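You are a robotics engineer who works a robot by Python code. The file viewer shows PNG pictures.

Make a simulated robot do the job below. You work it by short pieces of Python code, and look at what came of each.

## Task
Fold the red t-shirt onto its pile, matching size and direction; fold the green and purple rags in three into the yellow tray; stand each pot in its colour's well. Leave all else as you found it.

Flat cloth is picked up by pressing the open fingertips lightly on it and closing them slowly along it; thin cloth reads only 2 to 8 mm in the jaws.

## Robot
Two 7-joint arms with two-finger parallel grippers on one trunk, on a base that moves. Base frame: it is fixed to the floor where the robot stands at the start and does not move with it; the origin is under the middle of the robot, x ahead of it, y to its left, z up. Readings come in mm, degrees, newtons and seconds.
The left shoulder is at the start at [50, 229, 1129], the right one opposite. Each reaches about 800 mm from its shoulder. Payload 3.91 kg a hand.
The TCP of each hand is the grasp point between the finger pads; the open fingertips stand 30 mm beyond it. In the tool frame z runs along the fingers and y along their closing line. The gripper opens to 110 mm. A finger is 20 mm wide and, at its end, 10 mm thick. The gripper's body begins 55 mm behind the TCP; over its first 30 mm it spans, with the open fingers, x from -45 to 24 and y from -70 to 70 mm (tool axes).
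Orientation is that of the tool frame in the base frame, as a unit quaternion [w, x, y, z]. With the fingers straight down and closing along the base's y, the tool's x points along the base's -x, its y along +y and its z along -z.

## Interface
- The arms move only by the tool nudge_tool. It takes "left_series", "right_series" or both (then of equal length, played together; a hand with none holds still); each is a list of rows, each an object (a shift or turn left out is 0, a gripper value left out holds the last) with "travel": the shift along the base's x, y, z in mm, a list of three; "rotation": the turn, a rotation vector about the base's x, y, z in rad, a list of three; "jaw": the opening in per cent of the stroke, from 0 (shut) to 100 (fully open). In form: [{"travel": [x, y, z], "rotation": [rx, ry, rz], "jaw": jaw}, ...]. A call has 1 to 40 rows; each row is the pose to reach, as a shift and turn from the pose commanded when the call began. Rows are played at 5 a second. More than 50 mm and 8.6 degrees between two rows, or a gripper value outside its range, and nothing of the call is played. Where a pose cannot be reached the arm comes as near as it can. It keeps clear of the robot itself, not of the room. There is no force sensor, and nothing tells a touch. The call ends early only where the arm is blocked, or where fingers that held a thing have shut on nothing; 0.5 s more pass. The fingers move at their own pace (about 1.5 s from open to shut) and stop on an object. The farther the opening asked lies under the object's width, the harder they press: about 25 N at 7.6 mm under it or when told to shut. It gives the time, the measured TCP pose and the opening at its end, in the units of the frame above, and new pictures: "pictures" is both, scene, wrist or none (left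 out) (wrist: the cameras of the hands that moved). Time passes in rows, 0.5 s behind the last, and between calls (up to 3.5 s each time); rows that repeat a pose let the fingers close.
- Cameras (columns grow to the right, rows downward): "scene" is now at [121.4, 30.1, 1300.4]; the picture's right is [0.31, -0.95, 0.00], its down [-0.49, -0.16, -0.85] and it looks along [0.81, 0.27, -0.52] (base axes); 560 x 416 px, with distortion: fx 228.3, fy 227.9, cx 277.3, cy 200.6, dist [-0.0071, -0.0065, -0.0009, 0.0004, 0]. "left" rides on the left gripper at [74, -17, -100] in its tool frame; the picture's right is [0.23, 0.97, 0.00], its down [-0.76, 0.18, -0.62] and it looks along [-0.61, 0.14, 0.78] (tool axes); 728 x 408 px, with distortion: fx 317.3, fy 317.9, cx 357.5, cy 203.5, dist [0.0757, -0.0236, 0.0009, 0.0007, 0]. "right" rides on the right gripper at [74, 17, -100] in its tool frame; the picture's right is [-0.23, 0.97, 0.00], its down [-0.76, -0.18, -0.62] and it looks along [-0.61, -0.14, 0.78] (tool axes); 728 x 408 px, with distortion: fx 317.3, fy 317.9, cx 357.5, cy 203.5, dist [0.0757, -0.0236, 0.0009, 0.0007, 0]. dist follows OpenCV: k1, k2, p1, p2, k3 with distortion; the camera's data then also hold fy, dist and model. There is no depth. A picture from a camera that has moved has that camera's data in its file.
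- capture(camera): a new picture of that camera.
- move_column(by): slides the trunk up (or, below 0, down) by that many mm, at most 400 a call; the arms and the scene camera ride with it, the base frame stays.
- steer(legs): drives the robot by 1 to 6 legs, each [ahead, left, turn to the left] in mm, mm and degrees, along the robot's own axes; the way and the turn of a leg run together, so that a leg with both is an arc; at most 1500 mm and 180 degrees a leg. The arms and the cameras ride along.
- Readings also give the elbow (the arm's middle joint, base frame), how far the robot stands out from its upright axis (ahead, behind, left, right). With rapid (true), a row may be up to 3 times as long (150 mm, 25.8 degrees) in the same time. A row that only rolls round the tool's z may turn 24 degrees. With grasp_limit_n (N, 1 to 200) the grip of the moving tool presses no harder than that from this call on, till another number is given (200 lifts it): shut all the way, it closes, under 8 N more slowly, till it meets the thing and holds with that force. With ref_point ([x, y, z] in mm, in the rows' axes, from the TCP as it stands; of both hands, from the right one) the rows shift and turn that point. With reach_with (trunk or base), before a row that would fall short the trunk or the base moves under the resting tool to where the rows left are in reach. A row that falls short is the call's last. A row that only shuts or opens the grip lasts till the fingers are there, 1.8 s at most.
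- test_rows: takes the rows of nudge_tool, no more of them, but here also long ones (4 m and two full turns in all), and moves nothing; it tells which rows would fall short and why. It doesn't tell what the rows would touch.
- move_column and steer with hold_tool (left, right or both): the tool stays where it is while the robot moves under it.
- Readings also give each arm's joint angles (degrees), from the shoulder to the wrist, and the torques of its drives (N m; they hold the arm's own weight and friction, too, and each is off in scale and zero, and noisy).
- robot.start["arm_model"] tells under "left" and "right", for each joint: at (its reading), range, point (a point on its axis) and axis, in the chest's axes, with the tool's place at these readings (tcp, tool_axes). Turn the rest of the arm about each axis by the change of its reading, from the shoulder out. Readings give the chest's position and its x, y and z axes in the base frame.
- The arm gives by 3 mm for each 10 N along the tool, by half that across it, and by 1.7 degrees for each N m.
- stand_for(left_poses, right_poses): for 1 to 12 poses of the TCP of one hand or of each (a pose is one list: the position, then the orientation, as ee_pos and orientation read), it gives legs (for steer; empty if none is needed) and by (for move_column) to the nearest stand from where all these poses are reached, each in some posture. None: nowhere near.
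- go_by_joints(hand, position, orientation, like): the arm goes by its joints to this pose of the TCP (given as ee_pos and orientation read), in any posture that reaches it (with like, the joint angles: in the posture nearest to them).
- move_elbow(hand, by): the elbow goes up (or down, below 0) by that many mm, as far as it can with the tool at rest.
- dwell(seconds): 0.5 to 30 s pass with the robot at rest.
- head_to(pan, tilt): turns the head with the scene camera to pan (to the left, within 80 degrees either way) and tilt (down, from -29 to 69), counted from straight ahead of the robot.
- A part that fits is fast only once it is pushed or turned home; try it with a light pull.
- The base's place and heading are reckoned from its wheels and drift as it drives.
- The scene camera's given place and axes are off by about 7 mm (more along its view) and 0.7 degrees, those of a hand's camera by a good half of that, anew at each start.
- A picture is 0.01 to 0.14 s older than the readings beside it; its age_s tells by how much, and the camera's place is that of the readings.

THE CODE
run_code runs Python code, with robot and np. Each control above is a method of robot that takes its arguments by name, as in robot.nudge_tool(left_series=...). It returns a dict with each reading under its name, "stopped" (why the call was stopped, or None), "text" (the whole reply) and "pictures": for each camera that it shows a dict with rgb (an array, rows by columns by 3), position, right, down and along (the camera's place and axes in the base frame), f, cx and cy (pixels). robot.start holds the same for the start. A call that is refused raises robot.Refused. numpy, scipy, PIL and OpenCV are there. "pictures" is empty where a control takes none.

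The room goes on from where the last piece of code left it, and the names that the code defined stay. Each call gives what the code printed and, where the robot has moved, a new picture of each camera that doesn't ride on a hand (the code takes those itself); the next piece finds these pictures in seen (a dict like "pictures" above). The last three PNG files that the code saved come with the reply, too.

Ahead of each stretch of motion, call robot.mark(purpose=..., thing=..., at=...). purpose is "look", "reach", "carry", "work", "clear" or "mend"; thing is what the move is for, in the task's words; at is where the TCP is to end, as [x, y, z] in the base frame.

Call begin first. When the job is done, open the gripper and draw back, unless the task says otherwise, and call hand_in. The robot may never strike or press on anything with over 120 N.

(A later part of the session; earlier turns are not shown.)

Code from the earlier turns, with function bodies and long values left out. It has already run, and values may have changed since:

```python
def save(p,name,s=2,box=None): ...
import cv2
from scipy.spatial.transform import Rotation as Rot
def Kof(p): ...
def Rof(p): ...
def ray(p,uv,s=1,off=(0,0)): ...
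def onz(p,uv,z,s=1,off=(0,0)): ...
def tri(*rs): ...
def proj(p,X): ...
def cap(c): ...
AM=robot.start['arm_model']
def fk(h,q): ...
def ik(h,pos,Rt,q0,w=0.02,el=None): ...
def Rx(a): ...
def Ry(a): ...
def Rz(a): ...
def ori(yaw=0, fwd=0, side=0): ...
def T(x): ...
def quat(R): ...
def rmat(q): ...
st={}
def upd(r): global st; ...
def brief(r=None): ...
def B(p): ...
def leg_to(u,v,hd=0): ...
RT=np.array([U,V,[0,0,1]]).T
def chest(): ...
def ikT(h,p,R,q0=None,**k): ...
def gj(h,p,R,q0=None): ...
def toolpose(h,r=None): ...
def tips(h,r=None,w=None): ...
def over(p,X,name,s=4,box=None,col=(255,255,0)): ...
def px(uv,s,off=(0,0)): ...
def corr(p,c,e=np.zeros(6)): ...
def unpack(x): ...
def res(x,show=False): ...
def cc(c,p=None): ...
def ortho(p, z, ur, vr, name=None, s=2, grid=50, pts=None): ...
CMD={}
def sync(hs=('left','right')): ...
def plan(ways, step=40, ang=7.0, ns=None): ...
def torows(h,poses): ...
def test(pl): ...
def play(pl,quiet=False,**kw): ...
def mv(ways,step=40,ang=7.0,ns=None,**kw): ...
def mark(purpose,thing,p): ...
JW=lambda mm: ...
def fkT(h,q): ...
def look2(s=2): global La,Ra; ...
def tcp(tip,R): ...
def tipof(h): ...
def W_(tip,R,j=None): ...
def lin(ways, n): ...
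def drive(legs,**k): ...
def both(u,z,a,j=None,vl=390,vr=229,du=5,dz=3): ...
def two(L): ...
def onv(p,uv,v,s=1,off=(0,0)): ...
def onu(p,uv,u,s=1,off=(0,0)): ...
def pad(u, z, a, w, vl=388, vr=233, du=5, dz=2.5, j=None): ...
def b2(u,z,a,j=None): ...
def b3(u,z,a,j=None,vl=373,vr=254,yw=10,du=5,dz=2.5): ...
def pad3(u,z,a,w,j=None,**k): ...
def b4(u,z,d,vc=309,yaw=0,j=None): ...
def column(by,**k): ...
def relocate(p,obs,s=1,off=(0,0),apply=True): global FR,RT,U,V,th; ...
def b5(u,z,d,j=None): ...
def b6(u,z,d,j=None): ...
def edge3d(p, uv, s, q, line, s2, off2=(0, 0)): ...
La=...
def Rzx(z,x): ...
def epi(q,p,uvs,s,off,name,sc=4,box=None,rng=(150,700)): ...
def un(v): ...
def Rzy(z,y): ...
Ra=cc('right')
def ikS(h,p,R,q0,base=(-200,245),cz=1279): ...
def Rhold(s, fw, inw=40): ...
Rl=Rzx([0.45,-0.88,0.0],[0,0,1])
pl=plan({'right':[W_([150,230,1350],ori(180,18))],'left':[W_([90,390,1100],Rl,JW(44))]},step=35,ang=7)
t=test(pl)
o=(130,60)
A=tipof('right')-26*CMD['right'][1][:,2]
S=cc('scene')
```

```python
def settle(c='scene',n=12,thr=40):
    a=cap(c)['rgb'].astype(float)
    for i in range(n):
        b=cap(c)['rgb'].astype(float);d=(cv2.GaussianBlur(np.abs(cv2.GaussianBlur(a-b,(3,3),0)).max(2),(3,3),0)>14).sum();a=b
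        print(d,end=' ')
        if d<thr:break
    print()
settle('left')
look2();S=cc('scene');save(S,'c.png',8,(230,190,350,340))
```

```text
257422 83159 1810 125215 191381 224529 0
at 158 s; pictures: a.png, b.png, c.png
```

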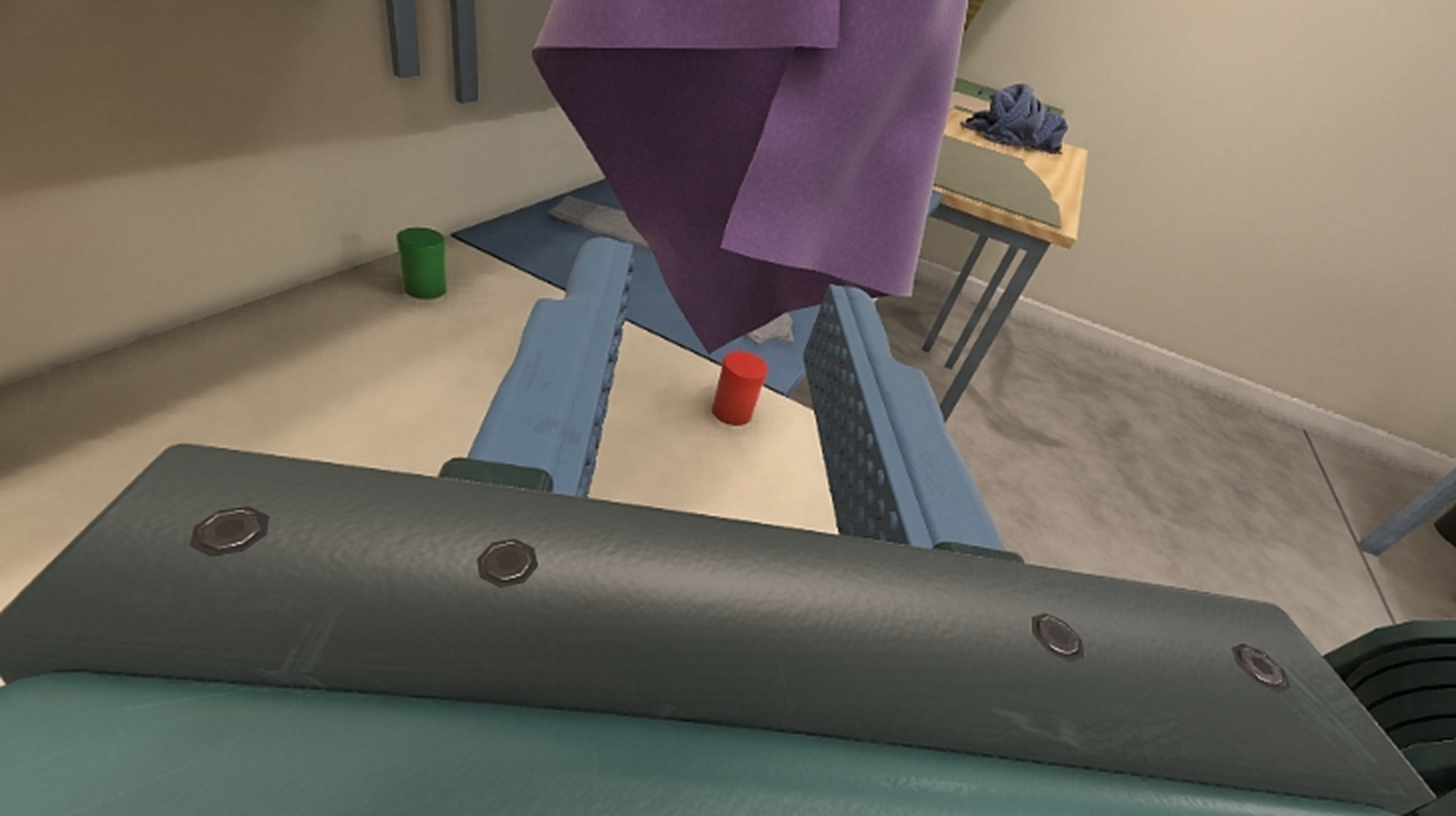

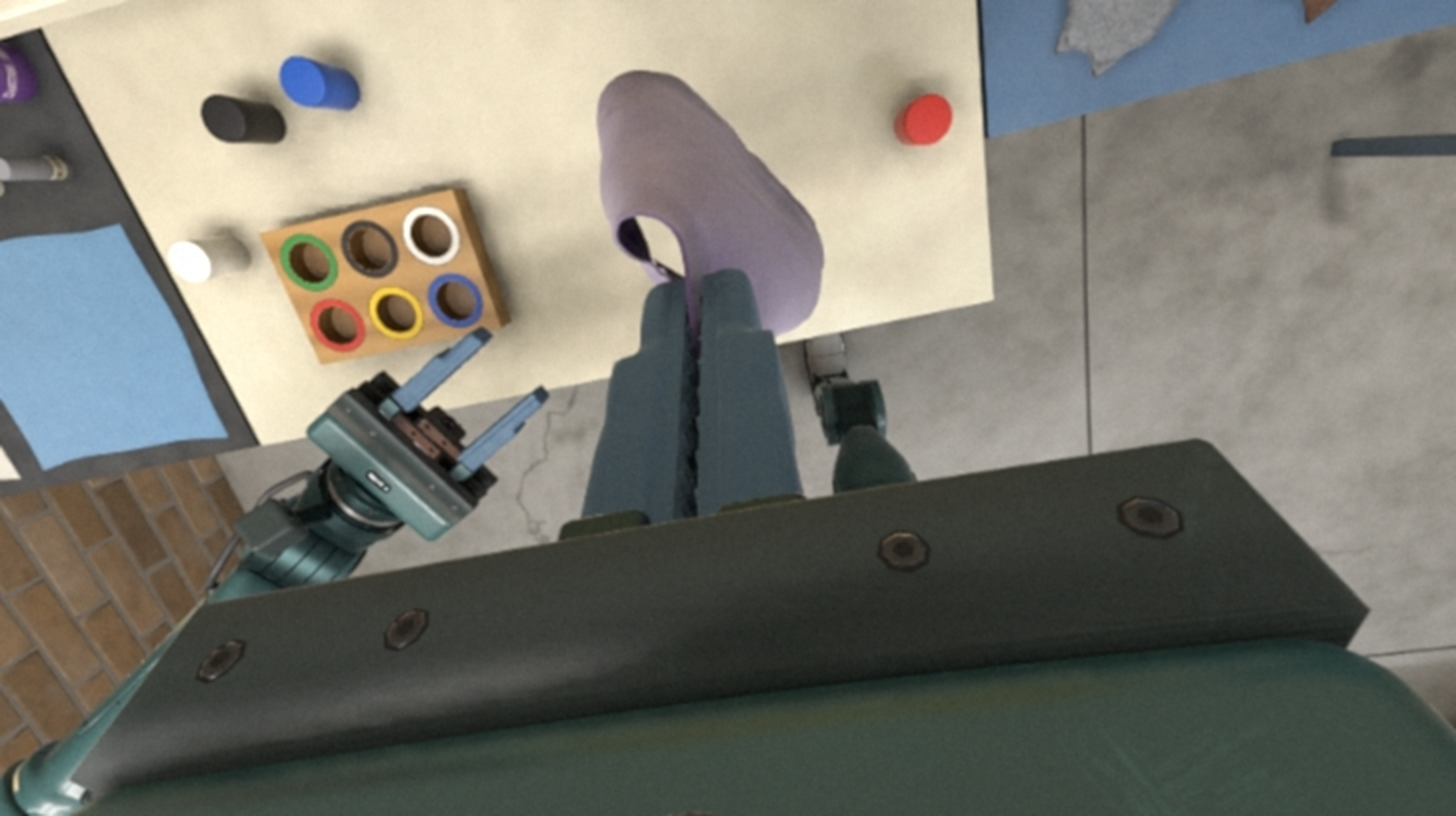

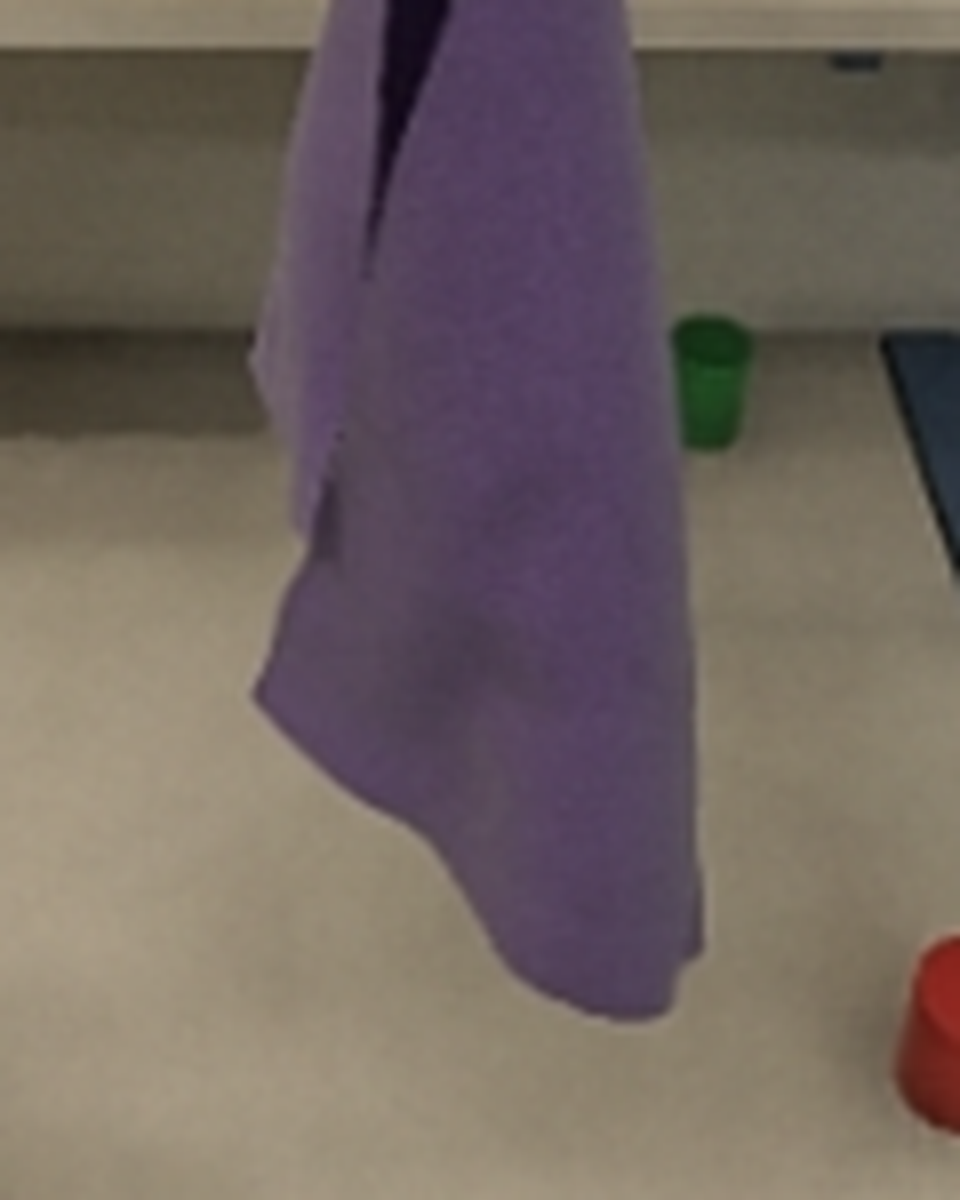

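```python
o=(230,190)
epi(S,La,[(838,47),(721,247),(711,353),(533,50),(912,295)],2,(0,0),'a.png',8,(230,190,350,340),rng=(100,450))
for nm,a,b in [('B',(838,47),(340,565)),('D',(721,247),(253,693)),('fold',(533,50),(250,355))]:
    X,e=tri(ray(La,a,2),ray(S,b,8,o));print(nm,T(X),e,np.linalg.norm(T(X)-A))
print(A)
```

```text
B [ 113.6  271.2 1137.9] [1.0, 1.0] 242.01266044659644
D [ 130.4  294.2 1069.1] [1.7, 1.7] 312.53550853926544
fold [ 215.2  299.3 1109.9] [0.5, 0.5] 283.41737663316195
[ 142.   230.  1374.7]
at 158 s; pictures: a.png
```

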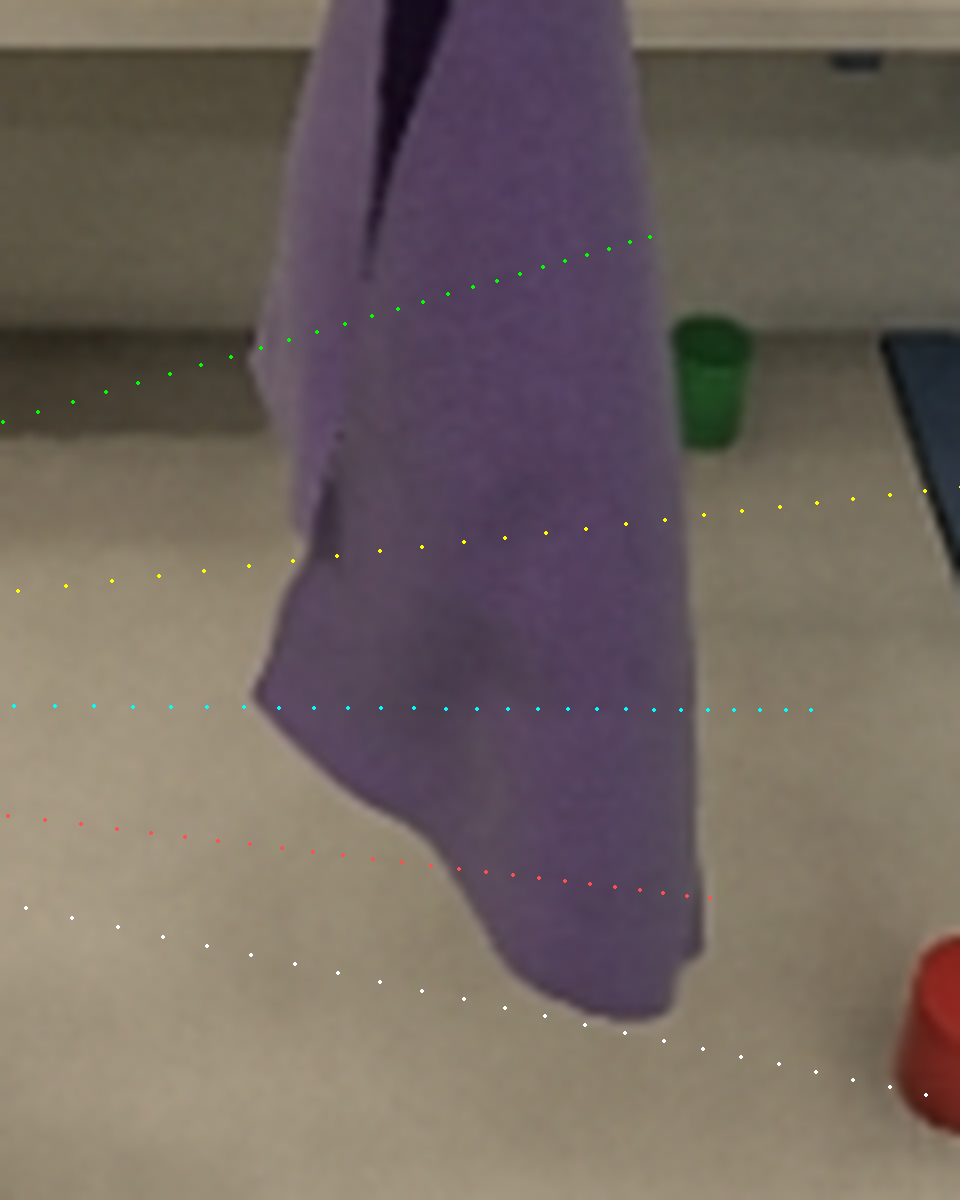

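```python
Rr=Rz(-55)@Rx(15)@ori(180,8)
Rl0_=CMD['left'][1];Rl=Rzx([0.57,-0.82,0.1],[0,0,-1])
pl=plan({'right':[W_([150,225,1350],Rz(-28)@Rx(8)@ori(180,13)),W_([150,220,1350],Rr)],'left':[W_([80,410,1120],Rl0_@Rz(-90)),W_([75,400,1135],Rl)]},step=35,ang=8.2);t=test(pl)
if 'every row' in t['text']:
    play(pl);robot.dwell(seconds=2.5);look2();S=cc('scene');save(S,'c.png',4,(130,60,430,360))
```

```text
22 rows: every row is in reach
t 163.1 stopped None base [152.5, 22.7, 10.0] chest [152.8, 23.2, 1279.2] out [480.0, 300.0, 600.0, 380.0]
  left T [  57.9  424.7 1132. ] w 42.3 q [  79.1   83.6 -121.3  135.5   65.2   33.1   -7.7] el [-194.4  800.  1258.8] tq [ 7.2  1.3  5.4  2.3 -0.   0.9  0.1]
  right T [ 141.5  219.4 1378.5] w 2.0 q [131.1  21.1 -90.6  88.3 -66.6  96.9 125.3] el [ -15.4  -56.9 1474.1] tq [12.7  1.4  4.5 -3.2 -0.3 -0.1 -0.1]
  err {'right': array([ 0.2,  0.3, -0.2]), 'left': array([-0. ,  0.2, -0. ])}
at 168 s; pictures: scene, a.png, b.png, c.png
```

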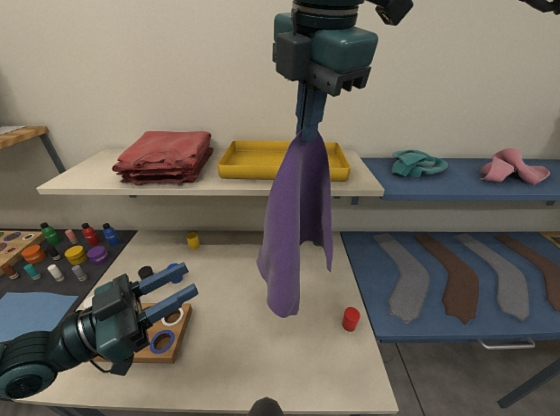

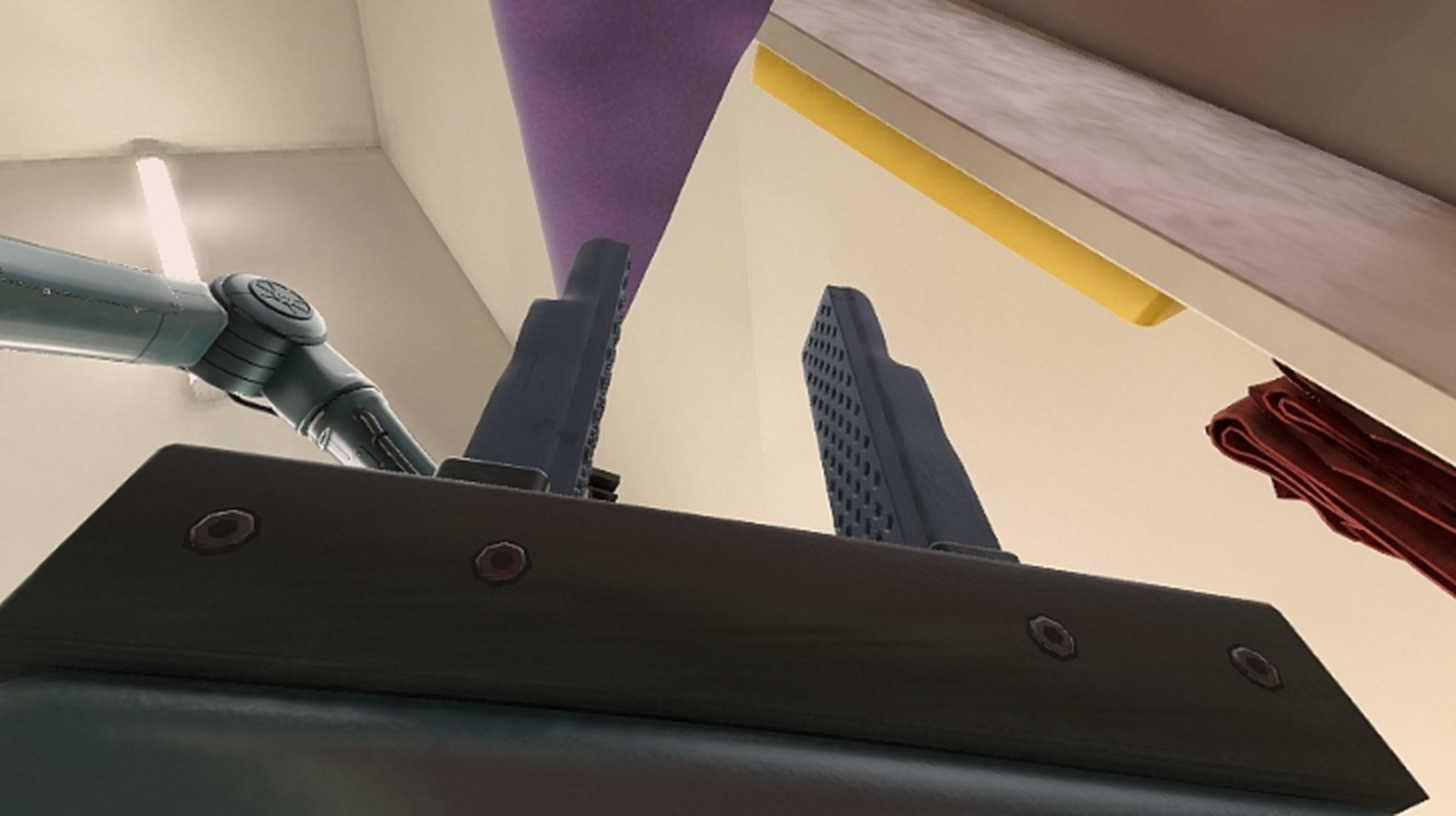

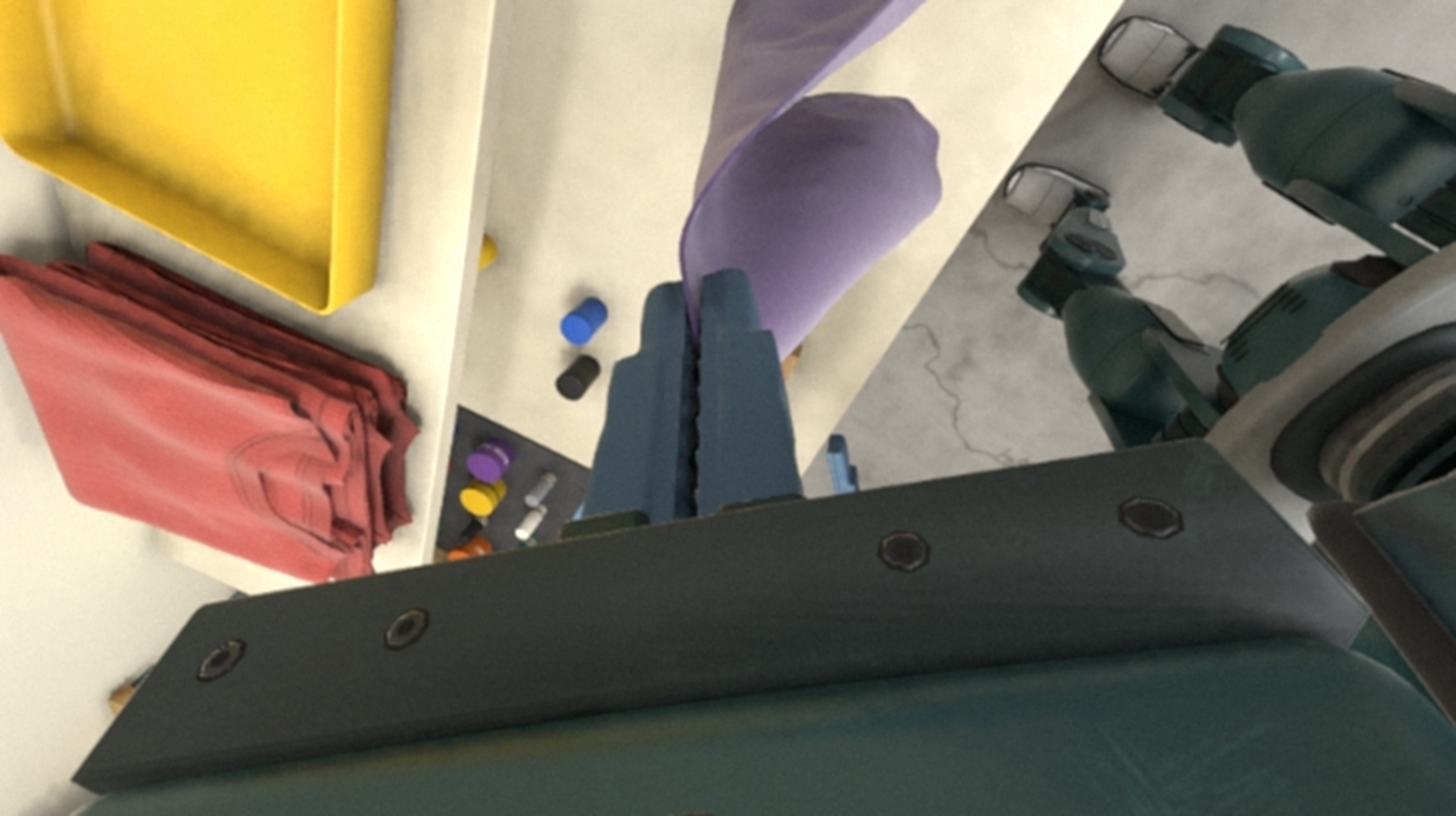

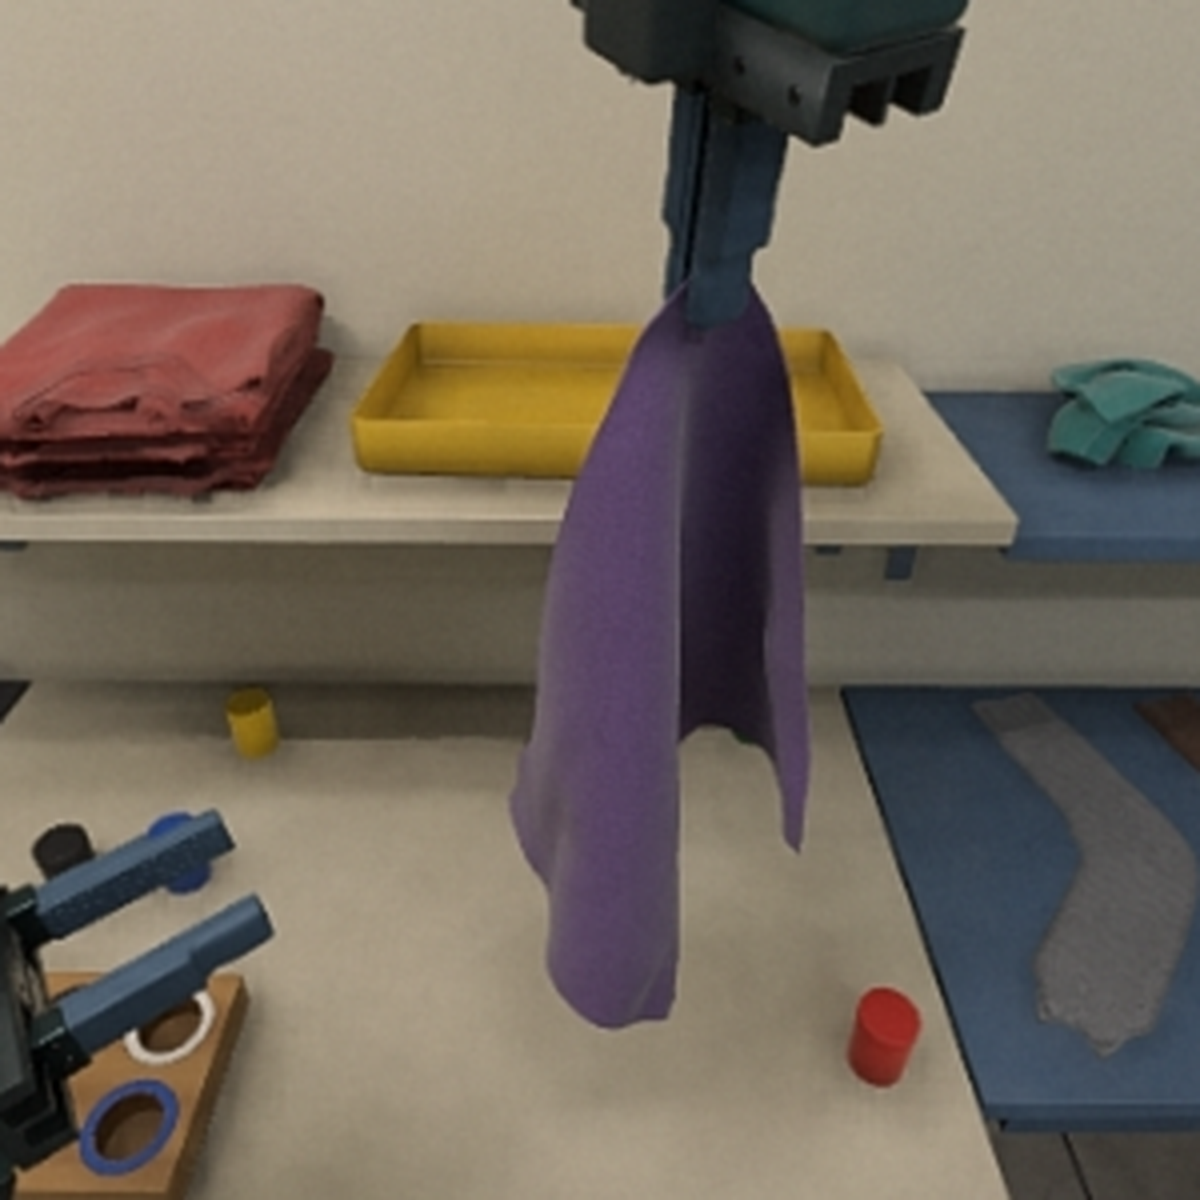

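```python
import inspect
S=cc('scene'); save(S,'s.png',2)
look2()
brief()
```

```text
t 163.1 stopped None base [152.5, 22.7, 10.0] chest [152.8, 23.2, 1279.2] out [480.0, 300.0, 600.0, 380.0]
  left T [  57.9  424.7 1132. ] w 42.3 q [  79.1   83.6 -121.3  135.5   65.2   33.1   -7.7] el [-194.4  800.  1258.8] tq [ 7.2  1.3  5.4  2.3 -0.   0.9  0.1]
  right T [ 141.5  219.4 1378.5] w 2.0 q [131.1  21.1 -90.6  88.3 -66.6  96.9 125.3] el [ -15.4  -56.9 1474.1] tq [12.7  1.4  4.5 -3.2 -0.3 -0.1 -0.1]
at 169 s; pictures: s.png, a.png, b.png
```

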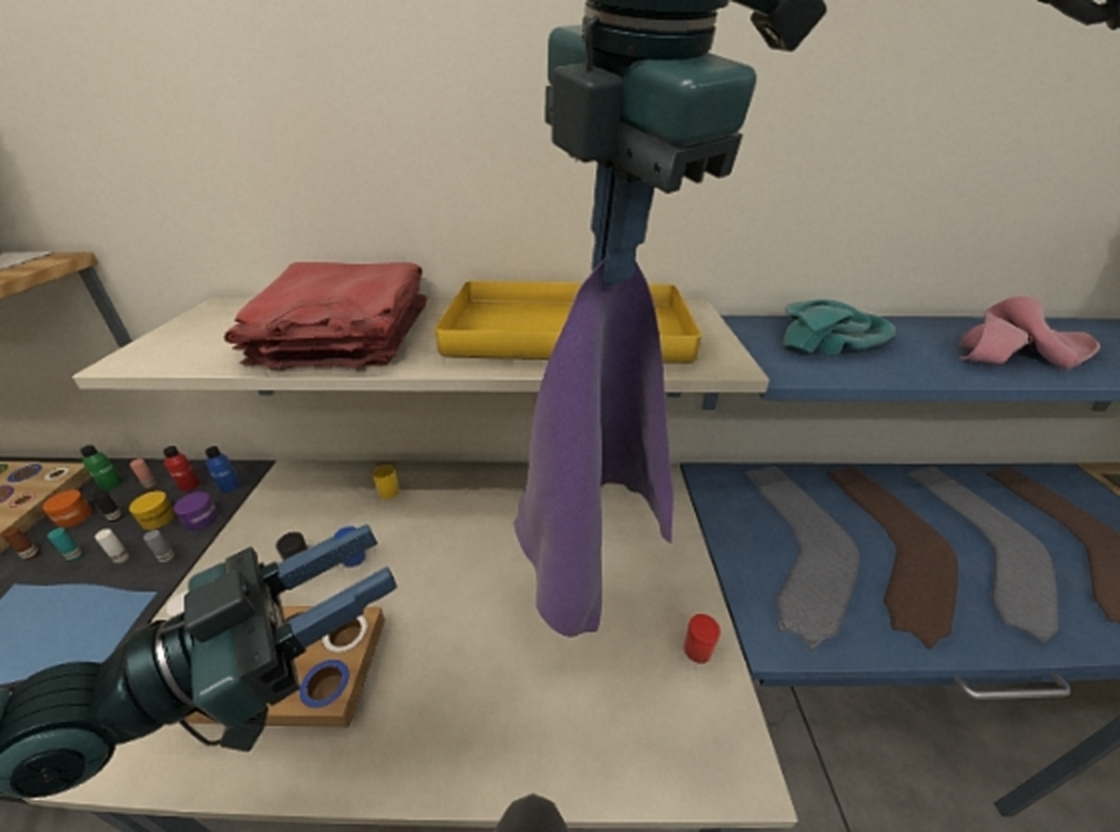

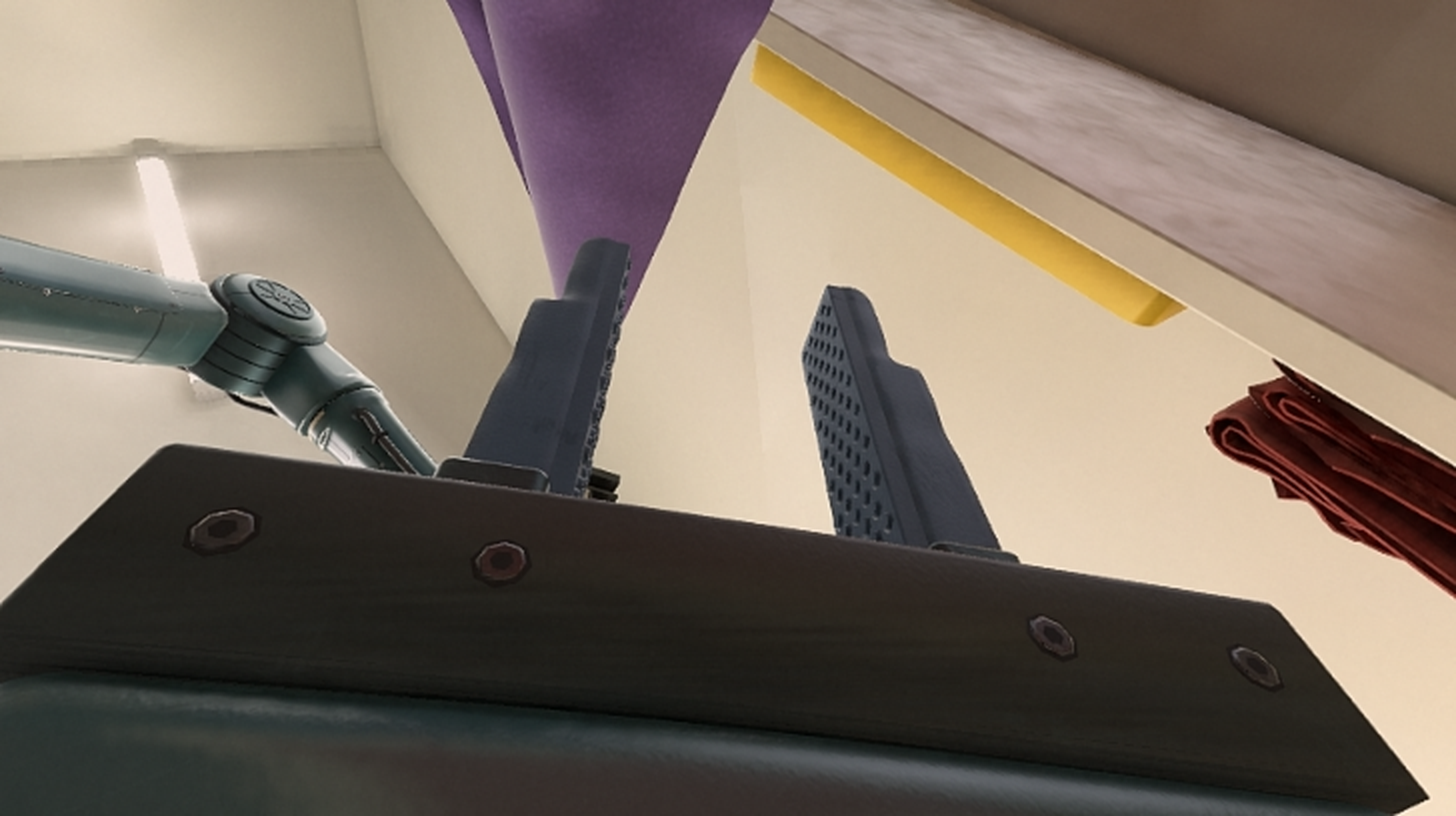

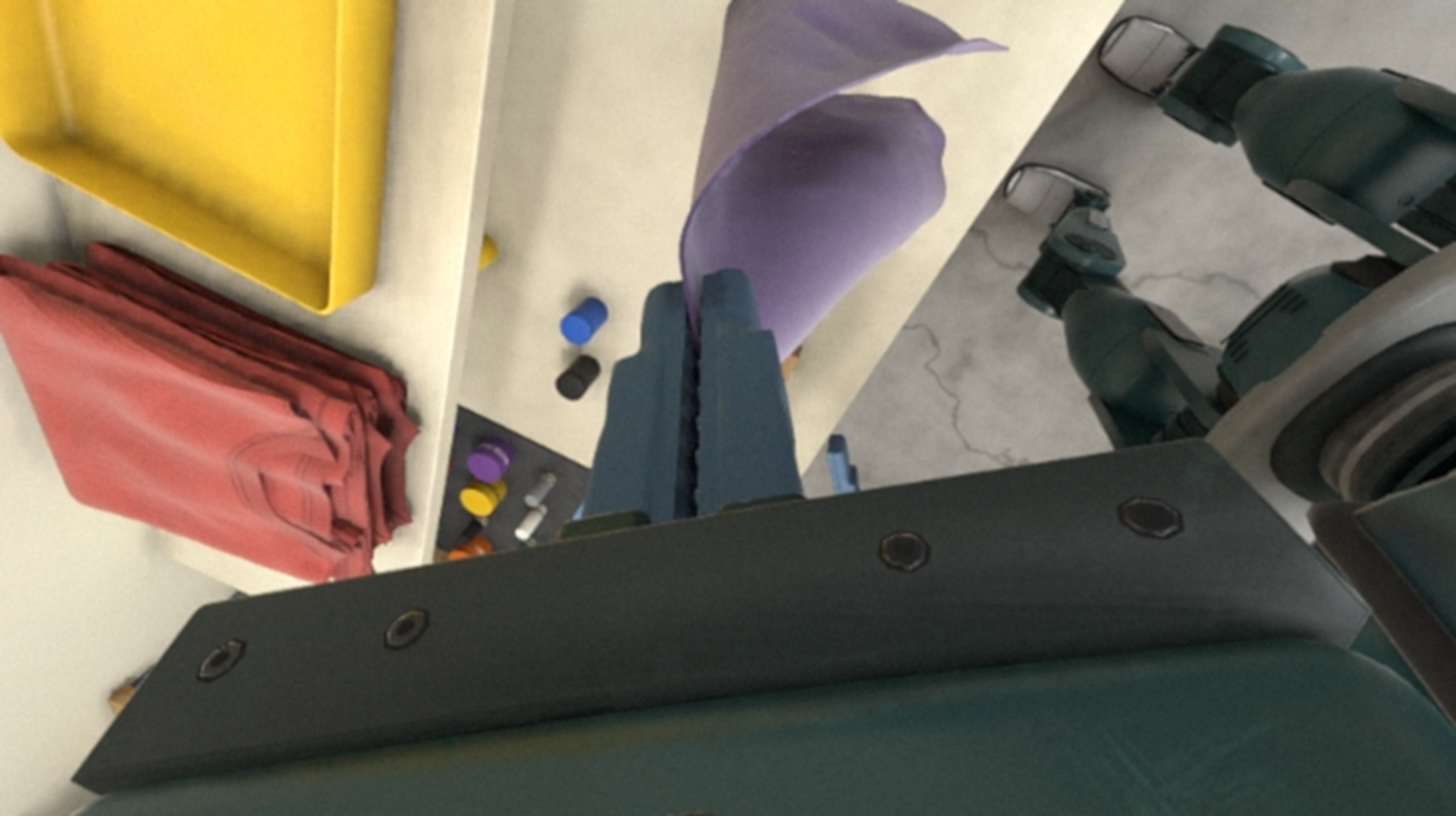

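```python
S=cc('scene');look2()
save(S,'s.png',5,(230,110,370,330))
X,e=tri(ray(S,(670,542),2),ray(Ra,(1005,47),2));print(T(X),e)
print(tipof('right'),CMD['right'][1].round(2))
print(robot.start['arm_model']['left'])
```

```text
[  96.8  161.6 1129.1] [0.1, 0.1]
[ 150.  220. 1350.] [[ 0.5 -0.8  0.3]
 [-0.8 -0.6  0. ]
 [ 0.1 -0.3 -1. ]]
{'at': [22.45, 143.15, 24.14, 101.67, -22.65, 114.94, -150.87], 'range': [[-66.0, 170.0], [-23.0, 147.0], [-147.0, 147.0], [2.0, 144.0], [-164.0, 164.0], [-115.0, 115.0], [-172.0, 172.0]], 'point': [[50.0, 164.6, 0.0], [50.0, 229.0, 0.0], [21.6, 284.8, 68.8], [-29.8, 408.4, 240.7], [43.7, 376.4, 297.3], [206.1, 286.3, 381.7], [205.7, 286.6, 326.7]], 'axis': [[0.0, -1.0, 0.0], [0.9242, 0.0, 0.382], [0.3056, -0.5998, -0.7395], [0.587, 0.7302, -0.3496], [-0.796, 0.4418, -0.4138], [0.4849, 0.8746, 0.001], [0.0072, -0.0051, 1.0]], 'slides': [False, False, False, False, False, False, False], 'tcp': [204.7, 287.2, 191.7], 'tool_axes': [[-1.0, -0.0022, 0.0072], [-0.0022, 1.0, 0.0051], [-0.0072, 0.0051, -1.0]]}
at 169 s; pictures: a.png, b.png, s.png
```

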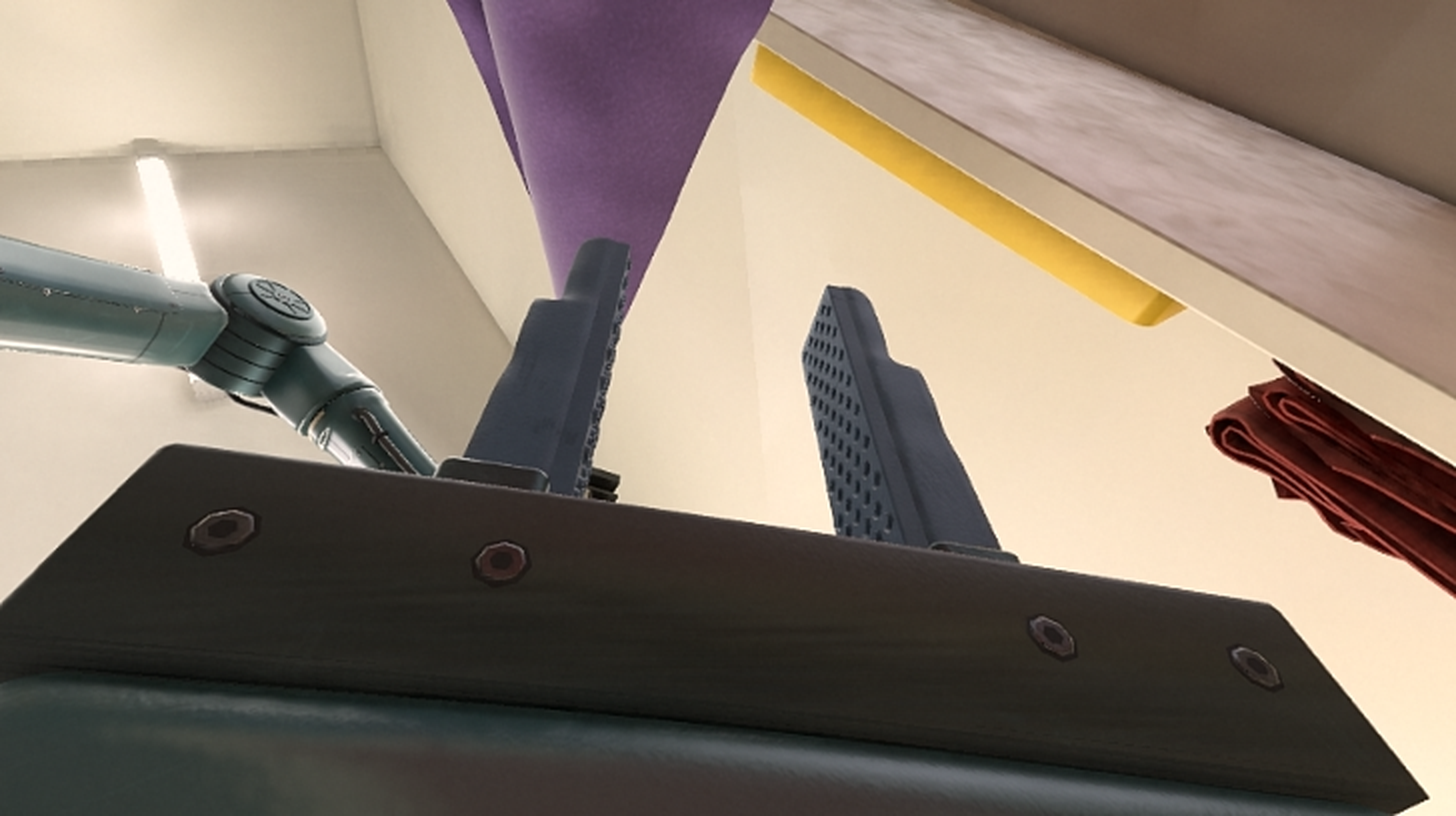

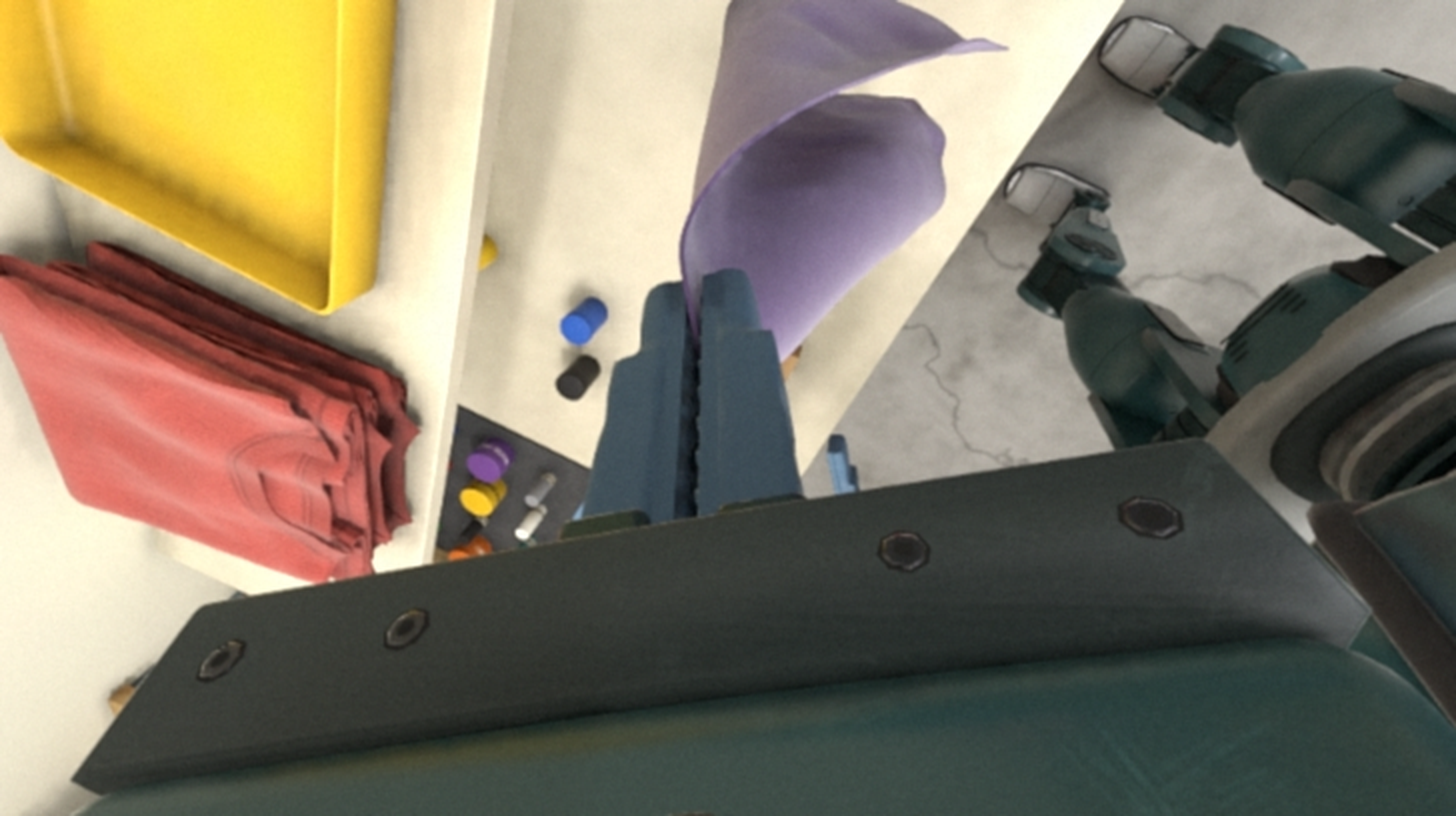

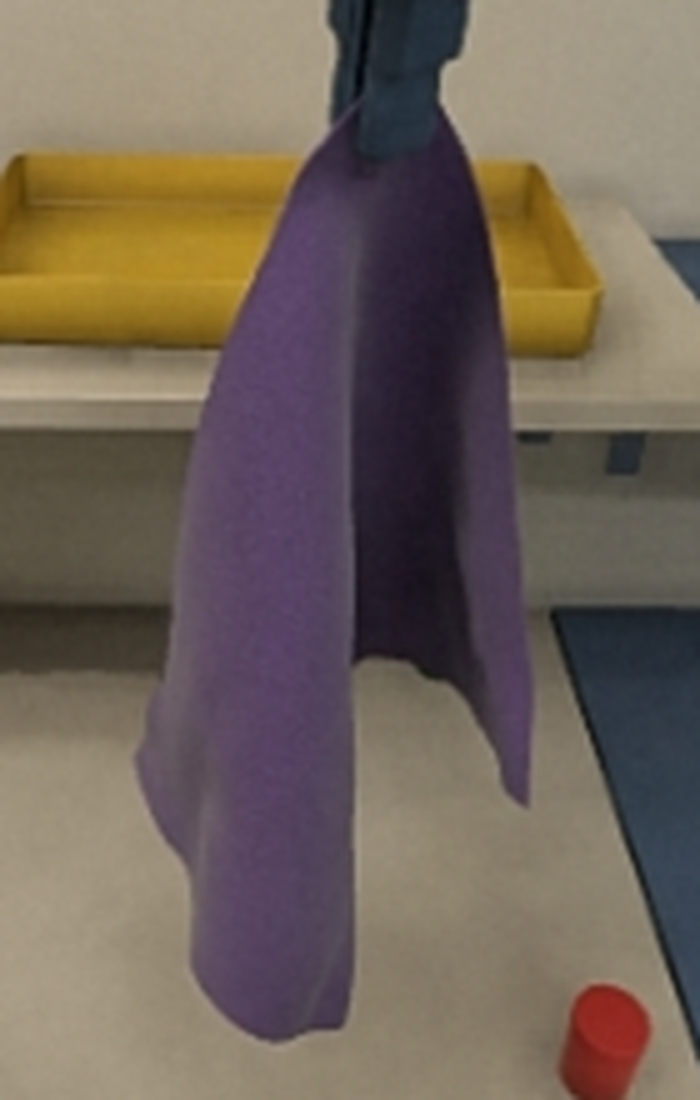

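```python
def onpoly(r0,q,poly,s,off):
    # point on ray r0 that meets the polyline seen in q
    best=None
    poly=np.array(poly,float)
    for a,b in zip(poly[:-1],poly[1:]):
        for t in np.linspace(0,1,25):
            X,e=tri(r0,ray(q,a+t*(b-a),s,off))
            if best is None or e[0]<best[1]: best=(T(X),e[0])
    return best
BC=[(527,806),(505,790),(490,740),(455,685),(400,657),(355,660)]
for uv in [(960,38),(930,18),(900,3)]: print('BC',onpoly(ray(Ra,uv,2),S,BC,5,(230,110)))
BA=[(527,806),(535,690),(520,500),(500,280),(470,170),(438,100)]
for uv in [(950,55),(890,72),(835,94),(760,135)]: print('BA',onpoly(ray(Ra,uv,2),S,BA,5,(230,110)))
R0=CMD['right'][1].copy();tip0=tipof('right')
ways=[W_(tip0+(np.array([110,200,1275])-tip0)*min(1,a/120),Rz(a)@R0) for a in range(40,241,40)]
pl=plan({'right':ways},ang=8.2);t=test(pl)
```

```text
BC (array([ 115.5,  165.9, 1122.2]), 0.1)
BC (array([ 131.7,  164.7, 1116.5]), 0.0)
BC (array([ 147.2,  164.9, 1111.7]), 0.1)
BA (array([ 120.8,  166.8, 1204.1]), 0.1)
BA (array([ 137.2,  173.6, 1248.8]), 0.3)
BA (array([ 148. ,  179.4, 1285.8]), 0.1)
BA (array([ 158.4,  188.2, 1319.2]), 0.1)
30 rows: right hand would fall short: row 23, 24, 25, 26, 27, 28, 29, 30 (row 23: joint 3, 7 at its end (1 is at the shoulder); short by 1.0 mm and 99.0 degrees; another posture of the arm reaches the last pose; with reach_with the robot looks for a place from which the rows are in reach)
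at 169 s; pictures: scene
```

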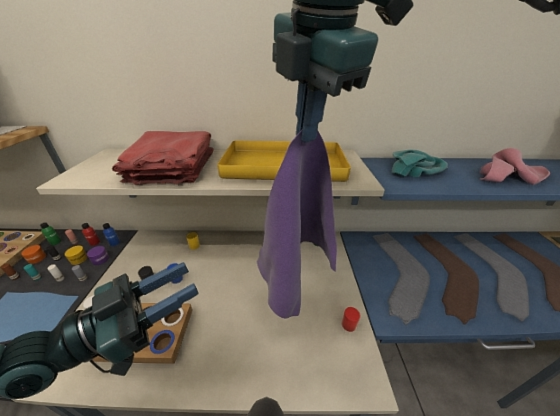

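```python
def trace(pl,h,every=3):
    q=np.array(st[h+'_joint angles'],float)
    for i,(p,R,j) in enumerate(pl[h]):
        q,e,el,wr=ikT(h,p,R,q)
        if i%every==every-1 or i==len(pl[h])-1: print(i+1,q.round(0),round(e,1),'el',el.round(0),'wr',wr.round(0))
trace(pl,'right')
print(AM['right']['range'])
```

```text
3 [126.  27. -86.  94. -67.  94. 104.] 0.0 el [  -8.  -85. 1449.] wr [  87.  183. 1545.]
6 [121.  31. -82.  96. -65.  93.  80.] 0.0 el [  -0. -104. 1423.] wr [  97.  160. 1530.]
9 [115.  32. -78.  96. -63.  94.  56.] 0.0 el [   8. -111. 1398.] wr [ 113.  145. 1515.]
12 [110.  32. -75.  95. -60.  98.  32.] 0.0 el [  19. -110. 1377.] wr [ 131.  141. 1498.]
15 [106.  29. -73.  92. -59. 104.   9.] 0.0 el [  30.  -99. 1361.] wr [ 148.  148. 1485.]
18 [104.  24. -72.  86. -59. 112. -14.] 0.0 el [  42.  -74. 1357.] wr [ 165.  168. 1485.]
21 [108.  21. -77.  82. -57. 115. -39.] 0.0 el [  44.  -54. 1375.] wr [ 174.  194. 1485.]
24 [115.  17. -87.  80. -55. 115. -65.] 0.0 el [  36.  -36. 1406.] wr [ 171.  220. 1485.]
27 [119.  15. -92.  80. -55. 115. -90.] 0.0 el [  30.  -22. 1426.] wr [ 158.  243. 1485.]
30 [ 120.   14.  -92.   83.  -59.  115. -112.] 0.0 el [  26.  -16. 1434.] wr [ 136.  259. 1485.]
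[[-66.0, 170.0], [-23.0, 147.0], [-147.0, 147.0], [2.0, 144.0], [-164.0, 164.0], [-115.0, 115.0], [-172.0, 172.0]]
at 169 s; pictures: none, as the robot has not moved
```

```python
tB=np.array([96.8,161.6,1129.1])-tip0
for tipE,red in [((50,180,1260),0),((50,180,1260),4),((30,160,1260),4),((70,150,1260),6)]:
    tipE=np.array(tipE,float)
    ways=[]
    for a in np.linspace(0,250,7)[1:]:
        k=min(1,a/120)
        ways.append(W_(tip0+(tipE-tip0)*k,Rz(a)@Ry(red*k)@R0))
    pl=plan({'right':ways},ang=8.4);print(tipE,red);t=test(pl)
    if 'every row' in t['text']: trace(pl,'right',5)
```

```text
[  50.  180. 1260.] 0
30 rows: right hand would fall short: row 22, 23, 24, 25, 26, 27, 28, 29, 30 (row 22: joint 1, 7 at its end (1 is at the shoulder); short by 2.0 mm and 112.0 degrees; another posture of the arm reaches the last pose; with reach_with the robot looks for a place from which the rows are in reach)
[  50.  180. 1260.] 4
30 rows: right hand would fall short: row 22, 23, 24, 25, 26, 27, 28, 29, 30 (row 22: joint 1, 7 at its end (1 is at the shoulder); short by 2.0 mm and 115.0 degrees; another posture of the arm reaches the last pose; with reach_with the robot looks for a place from which the rows are in reach)
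[  30.  160. 1260.] 4
30 rows: right hand would fall short: row 22, 23, 24, 25, 26, 27, 28, 29, 30 (row 22: joint 1, 7 at its end (1 is at the shoulder); short by 3.0 mm and 121.0 degrees; another posture of the arm reaches the last pose; with reach_with the robot looks for a place from which the rows are in reach)
[  70.  150. 1260.] 6
30 rows: right hand would fall short: row 22, 23, 24, 25, 26, 27, 28, 29, 30 (row 22: joint 1, 7 at its end (1 is at the shoulder); short by 2.0 mm and 109.0 degrees; another posture of the arm reaches the last pose; with reach_with the robot looks for a place from which the rows are in reach)
at 169 s; pictures: scene
```

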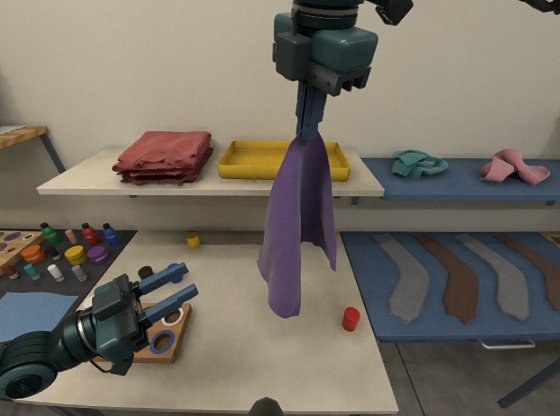

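```python
def torows(h,poses):
    p0,R0_,_=CMD[h];out=[];last=np.zeros(3)
    for p,R,j in poses:
        rv=Rot.from_matrix(R@R0_.T).as_rotvec();n=np.linalg.norm(rv)
        if n>1e-6:
            alt=rv*(1-2*np.pi/n)
            if np.linalg.norm(alt-last)<np.linalg.norm(rv-last): rv=alt
        last=rv
        out.append(dict(travel=(RT@(p-p0)).tolist(),rotation=(RT@rv).tolist(),jaw=float(np.clip(j,0,100))))
    return out
for tipE,red in [((110,200,1275),0),((80,190,1270),0),((50,180,1260),0),((80,190,1270),4)]:
    tipE=np.array(tipE,float)
    ways=[]
    for a in np.linspace(0,250,7)[1:]:
        k=min(1,a/120)
        ways.append(W_(tip0+(tipE-tip0)*k,Rz(a)@Ry(red*k)@R0))
    pl=plan({'right':ways},ang=8.4);print(tipE,red);t=test(pl)
    if 'every row' in t['text']: trace(pl,'right',10)
```

```text
[ 110.  200. 1275.] 0
30 rows: every row is in reach
10 [113.  32. -77.  95. -61.  96.  45.] 0.0 el [  13. -111. 1388.] wr [ 122.  142. 1508.]
20 [108.  21. -77.  82. -58. 115. -37.] 0.0 el [  44.  -54. 1373.] wr [ 174.  192. 1485.]
30 [ 120.   14.  -91.   85.  -62.  115. -120.] 0.0 el [  26.  -17. 1434.] wr [ 125.  262. 1485.]
[  80.  190. 1270.] 0
30 rows: every row is in reach
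10 [113.  35. -76. 101. -60.  95.  47.] 0.0 el [   6. -124. 1386.] wr [ 101.  135. 1505.]
20 [105.  24. -72.  91. -57. 115. -31.] 0.0 el [  42.  -73. 1359.] wr [ 144.  182. 1480.]
30 [ 120.   17.  -88.   94.  -60.  115. -114.] 0.0 el [  25.  -35. 1429.] wr [  95.  252. 1480.]
[  50.  180. 1260.] 0
30 rows: every row is in reach
10 [113.  38. -75. 106. -59.  94.  50.] 0.0 el [  -1. -137. 1383.] wr [  80.  128. 1498.]
20 [101.  27. -68. 100. -56. 115. -24.] 0.0 el [  40.  -88. 1340.] wr [ 114.  172. 1470.]
30 [ 117.   20.  -85.  102.  -58.  115. -107.] 0.0 el [  26.  -51. 1418.] wr [  65.  242. 1470.]
[  80.  190. 1270.] 4
30 rows: every row is in reach
10 [113.  33. -77. 100. -61.  98.  48.] 0.0 el [   9. -116. 1391.] wr [ 102.  145. 1508.]
20 [105.  24. -71.  94. -59. 115. -29.] 0.0 el [  41.  -73. 1360.] wr [ 129.  186. 1484.]
30 [ 116.   19.  -83.   96.  -62.  115. -112.] 0.0 el [  30.  -47. 1413.] wr [  90.  238. 1484.]
at 169 s; pictures: scene
```

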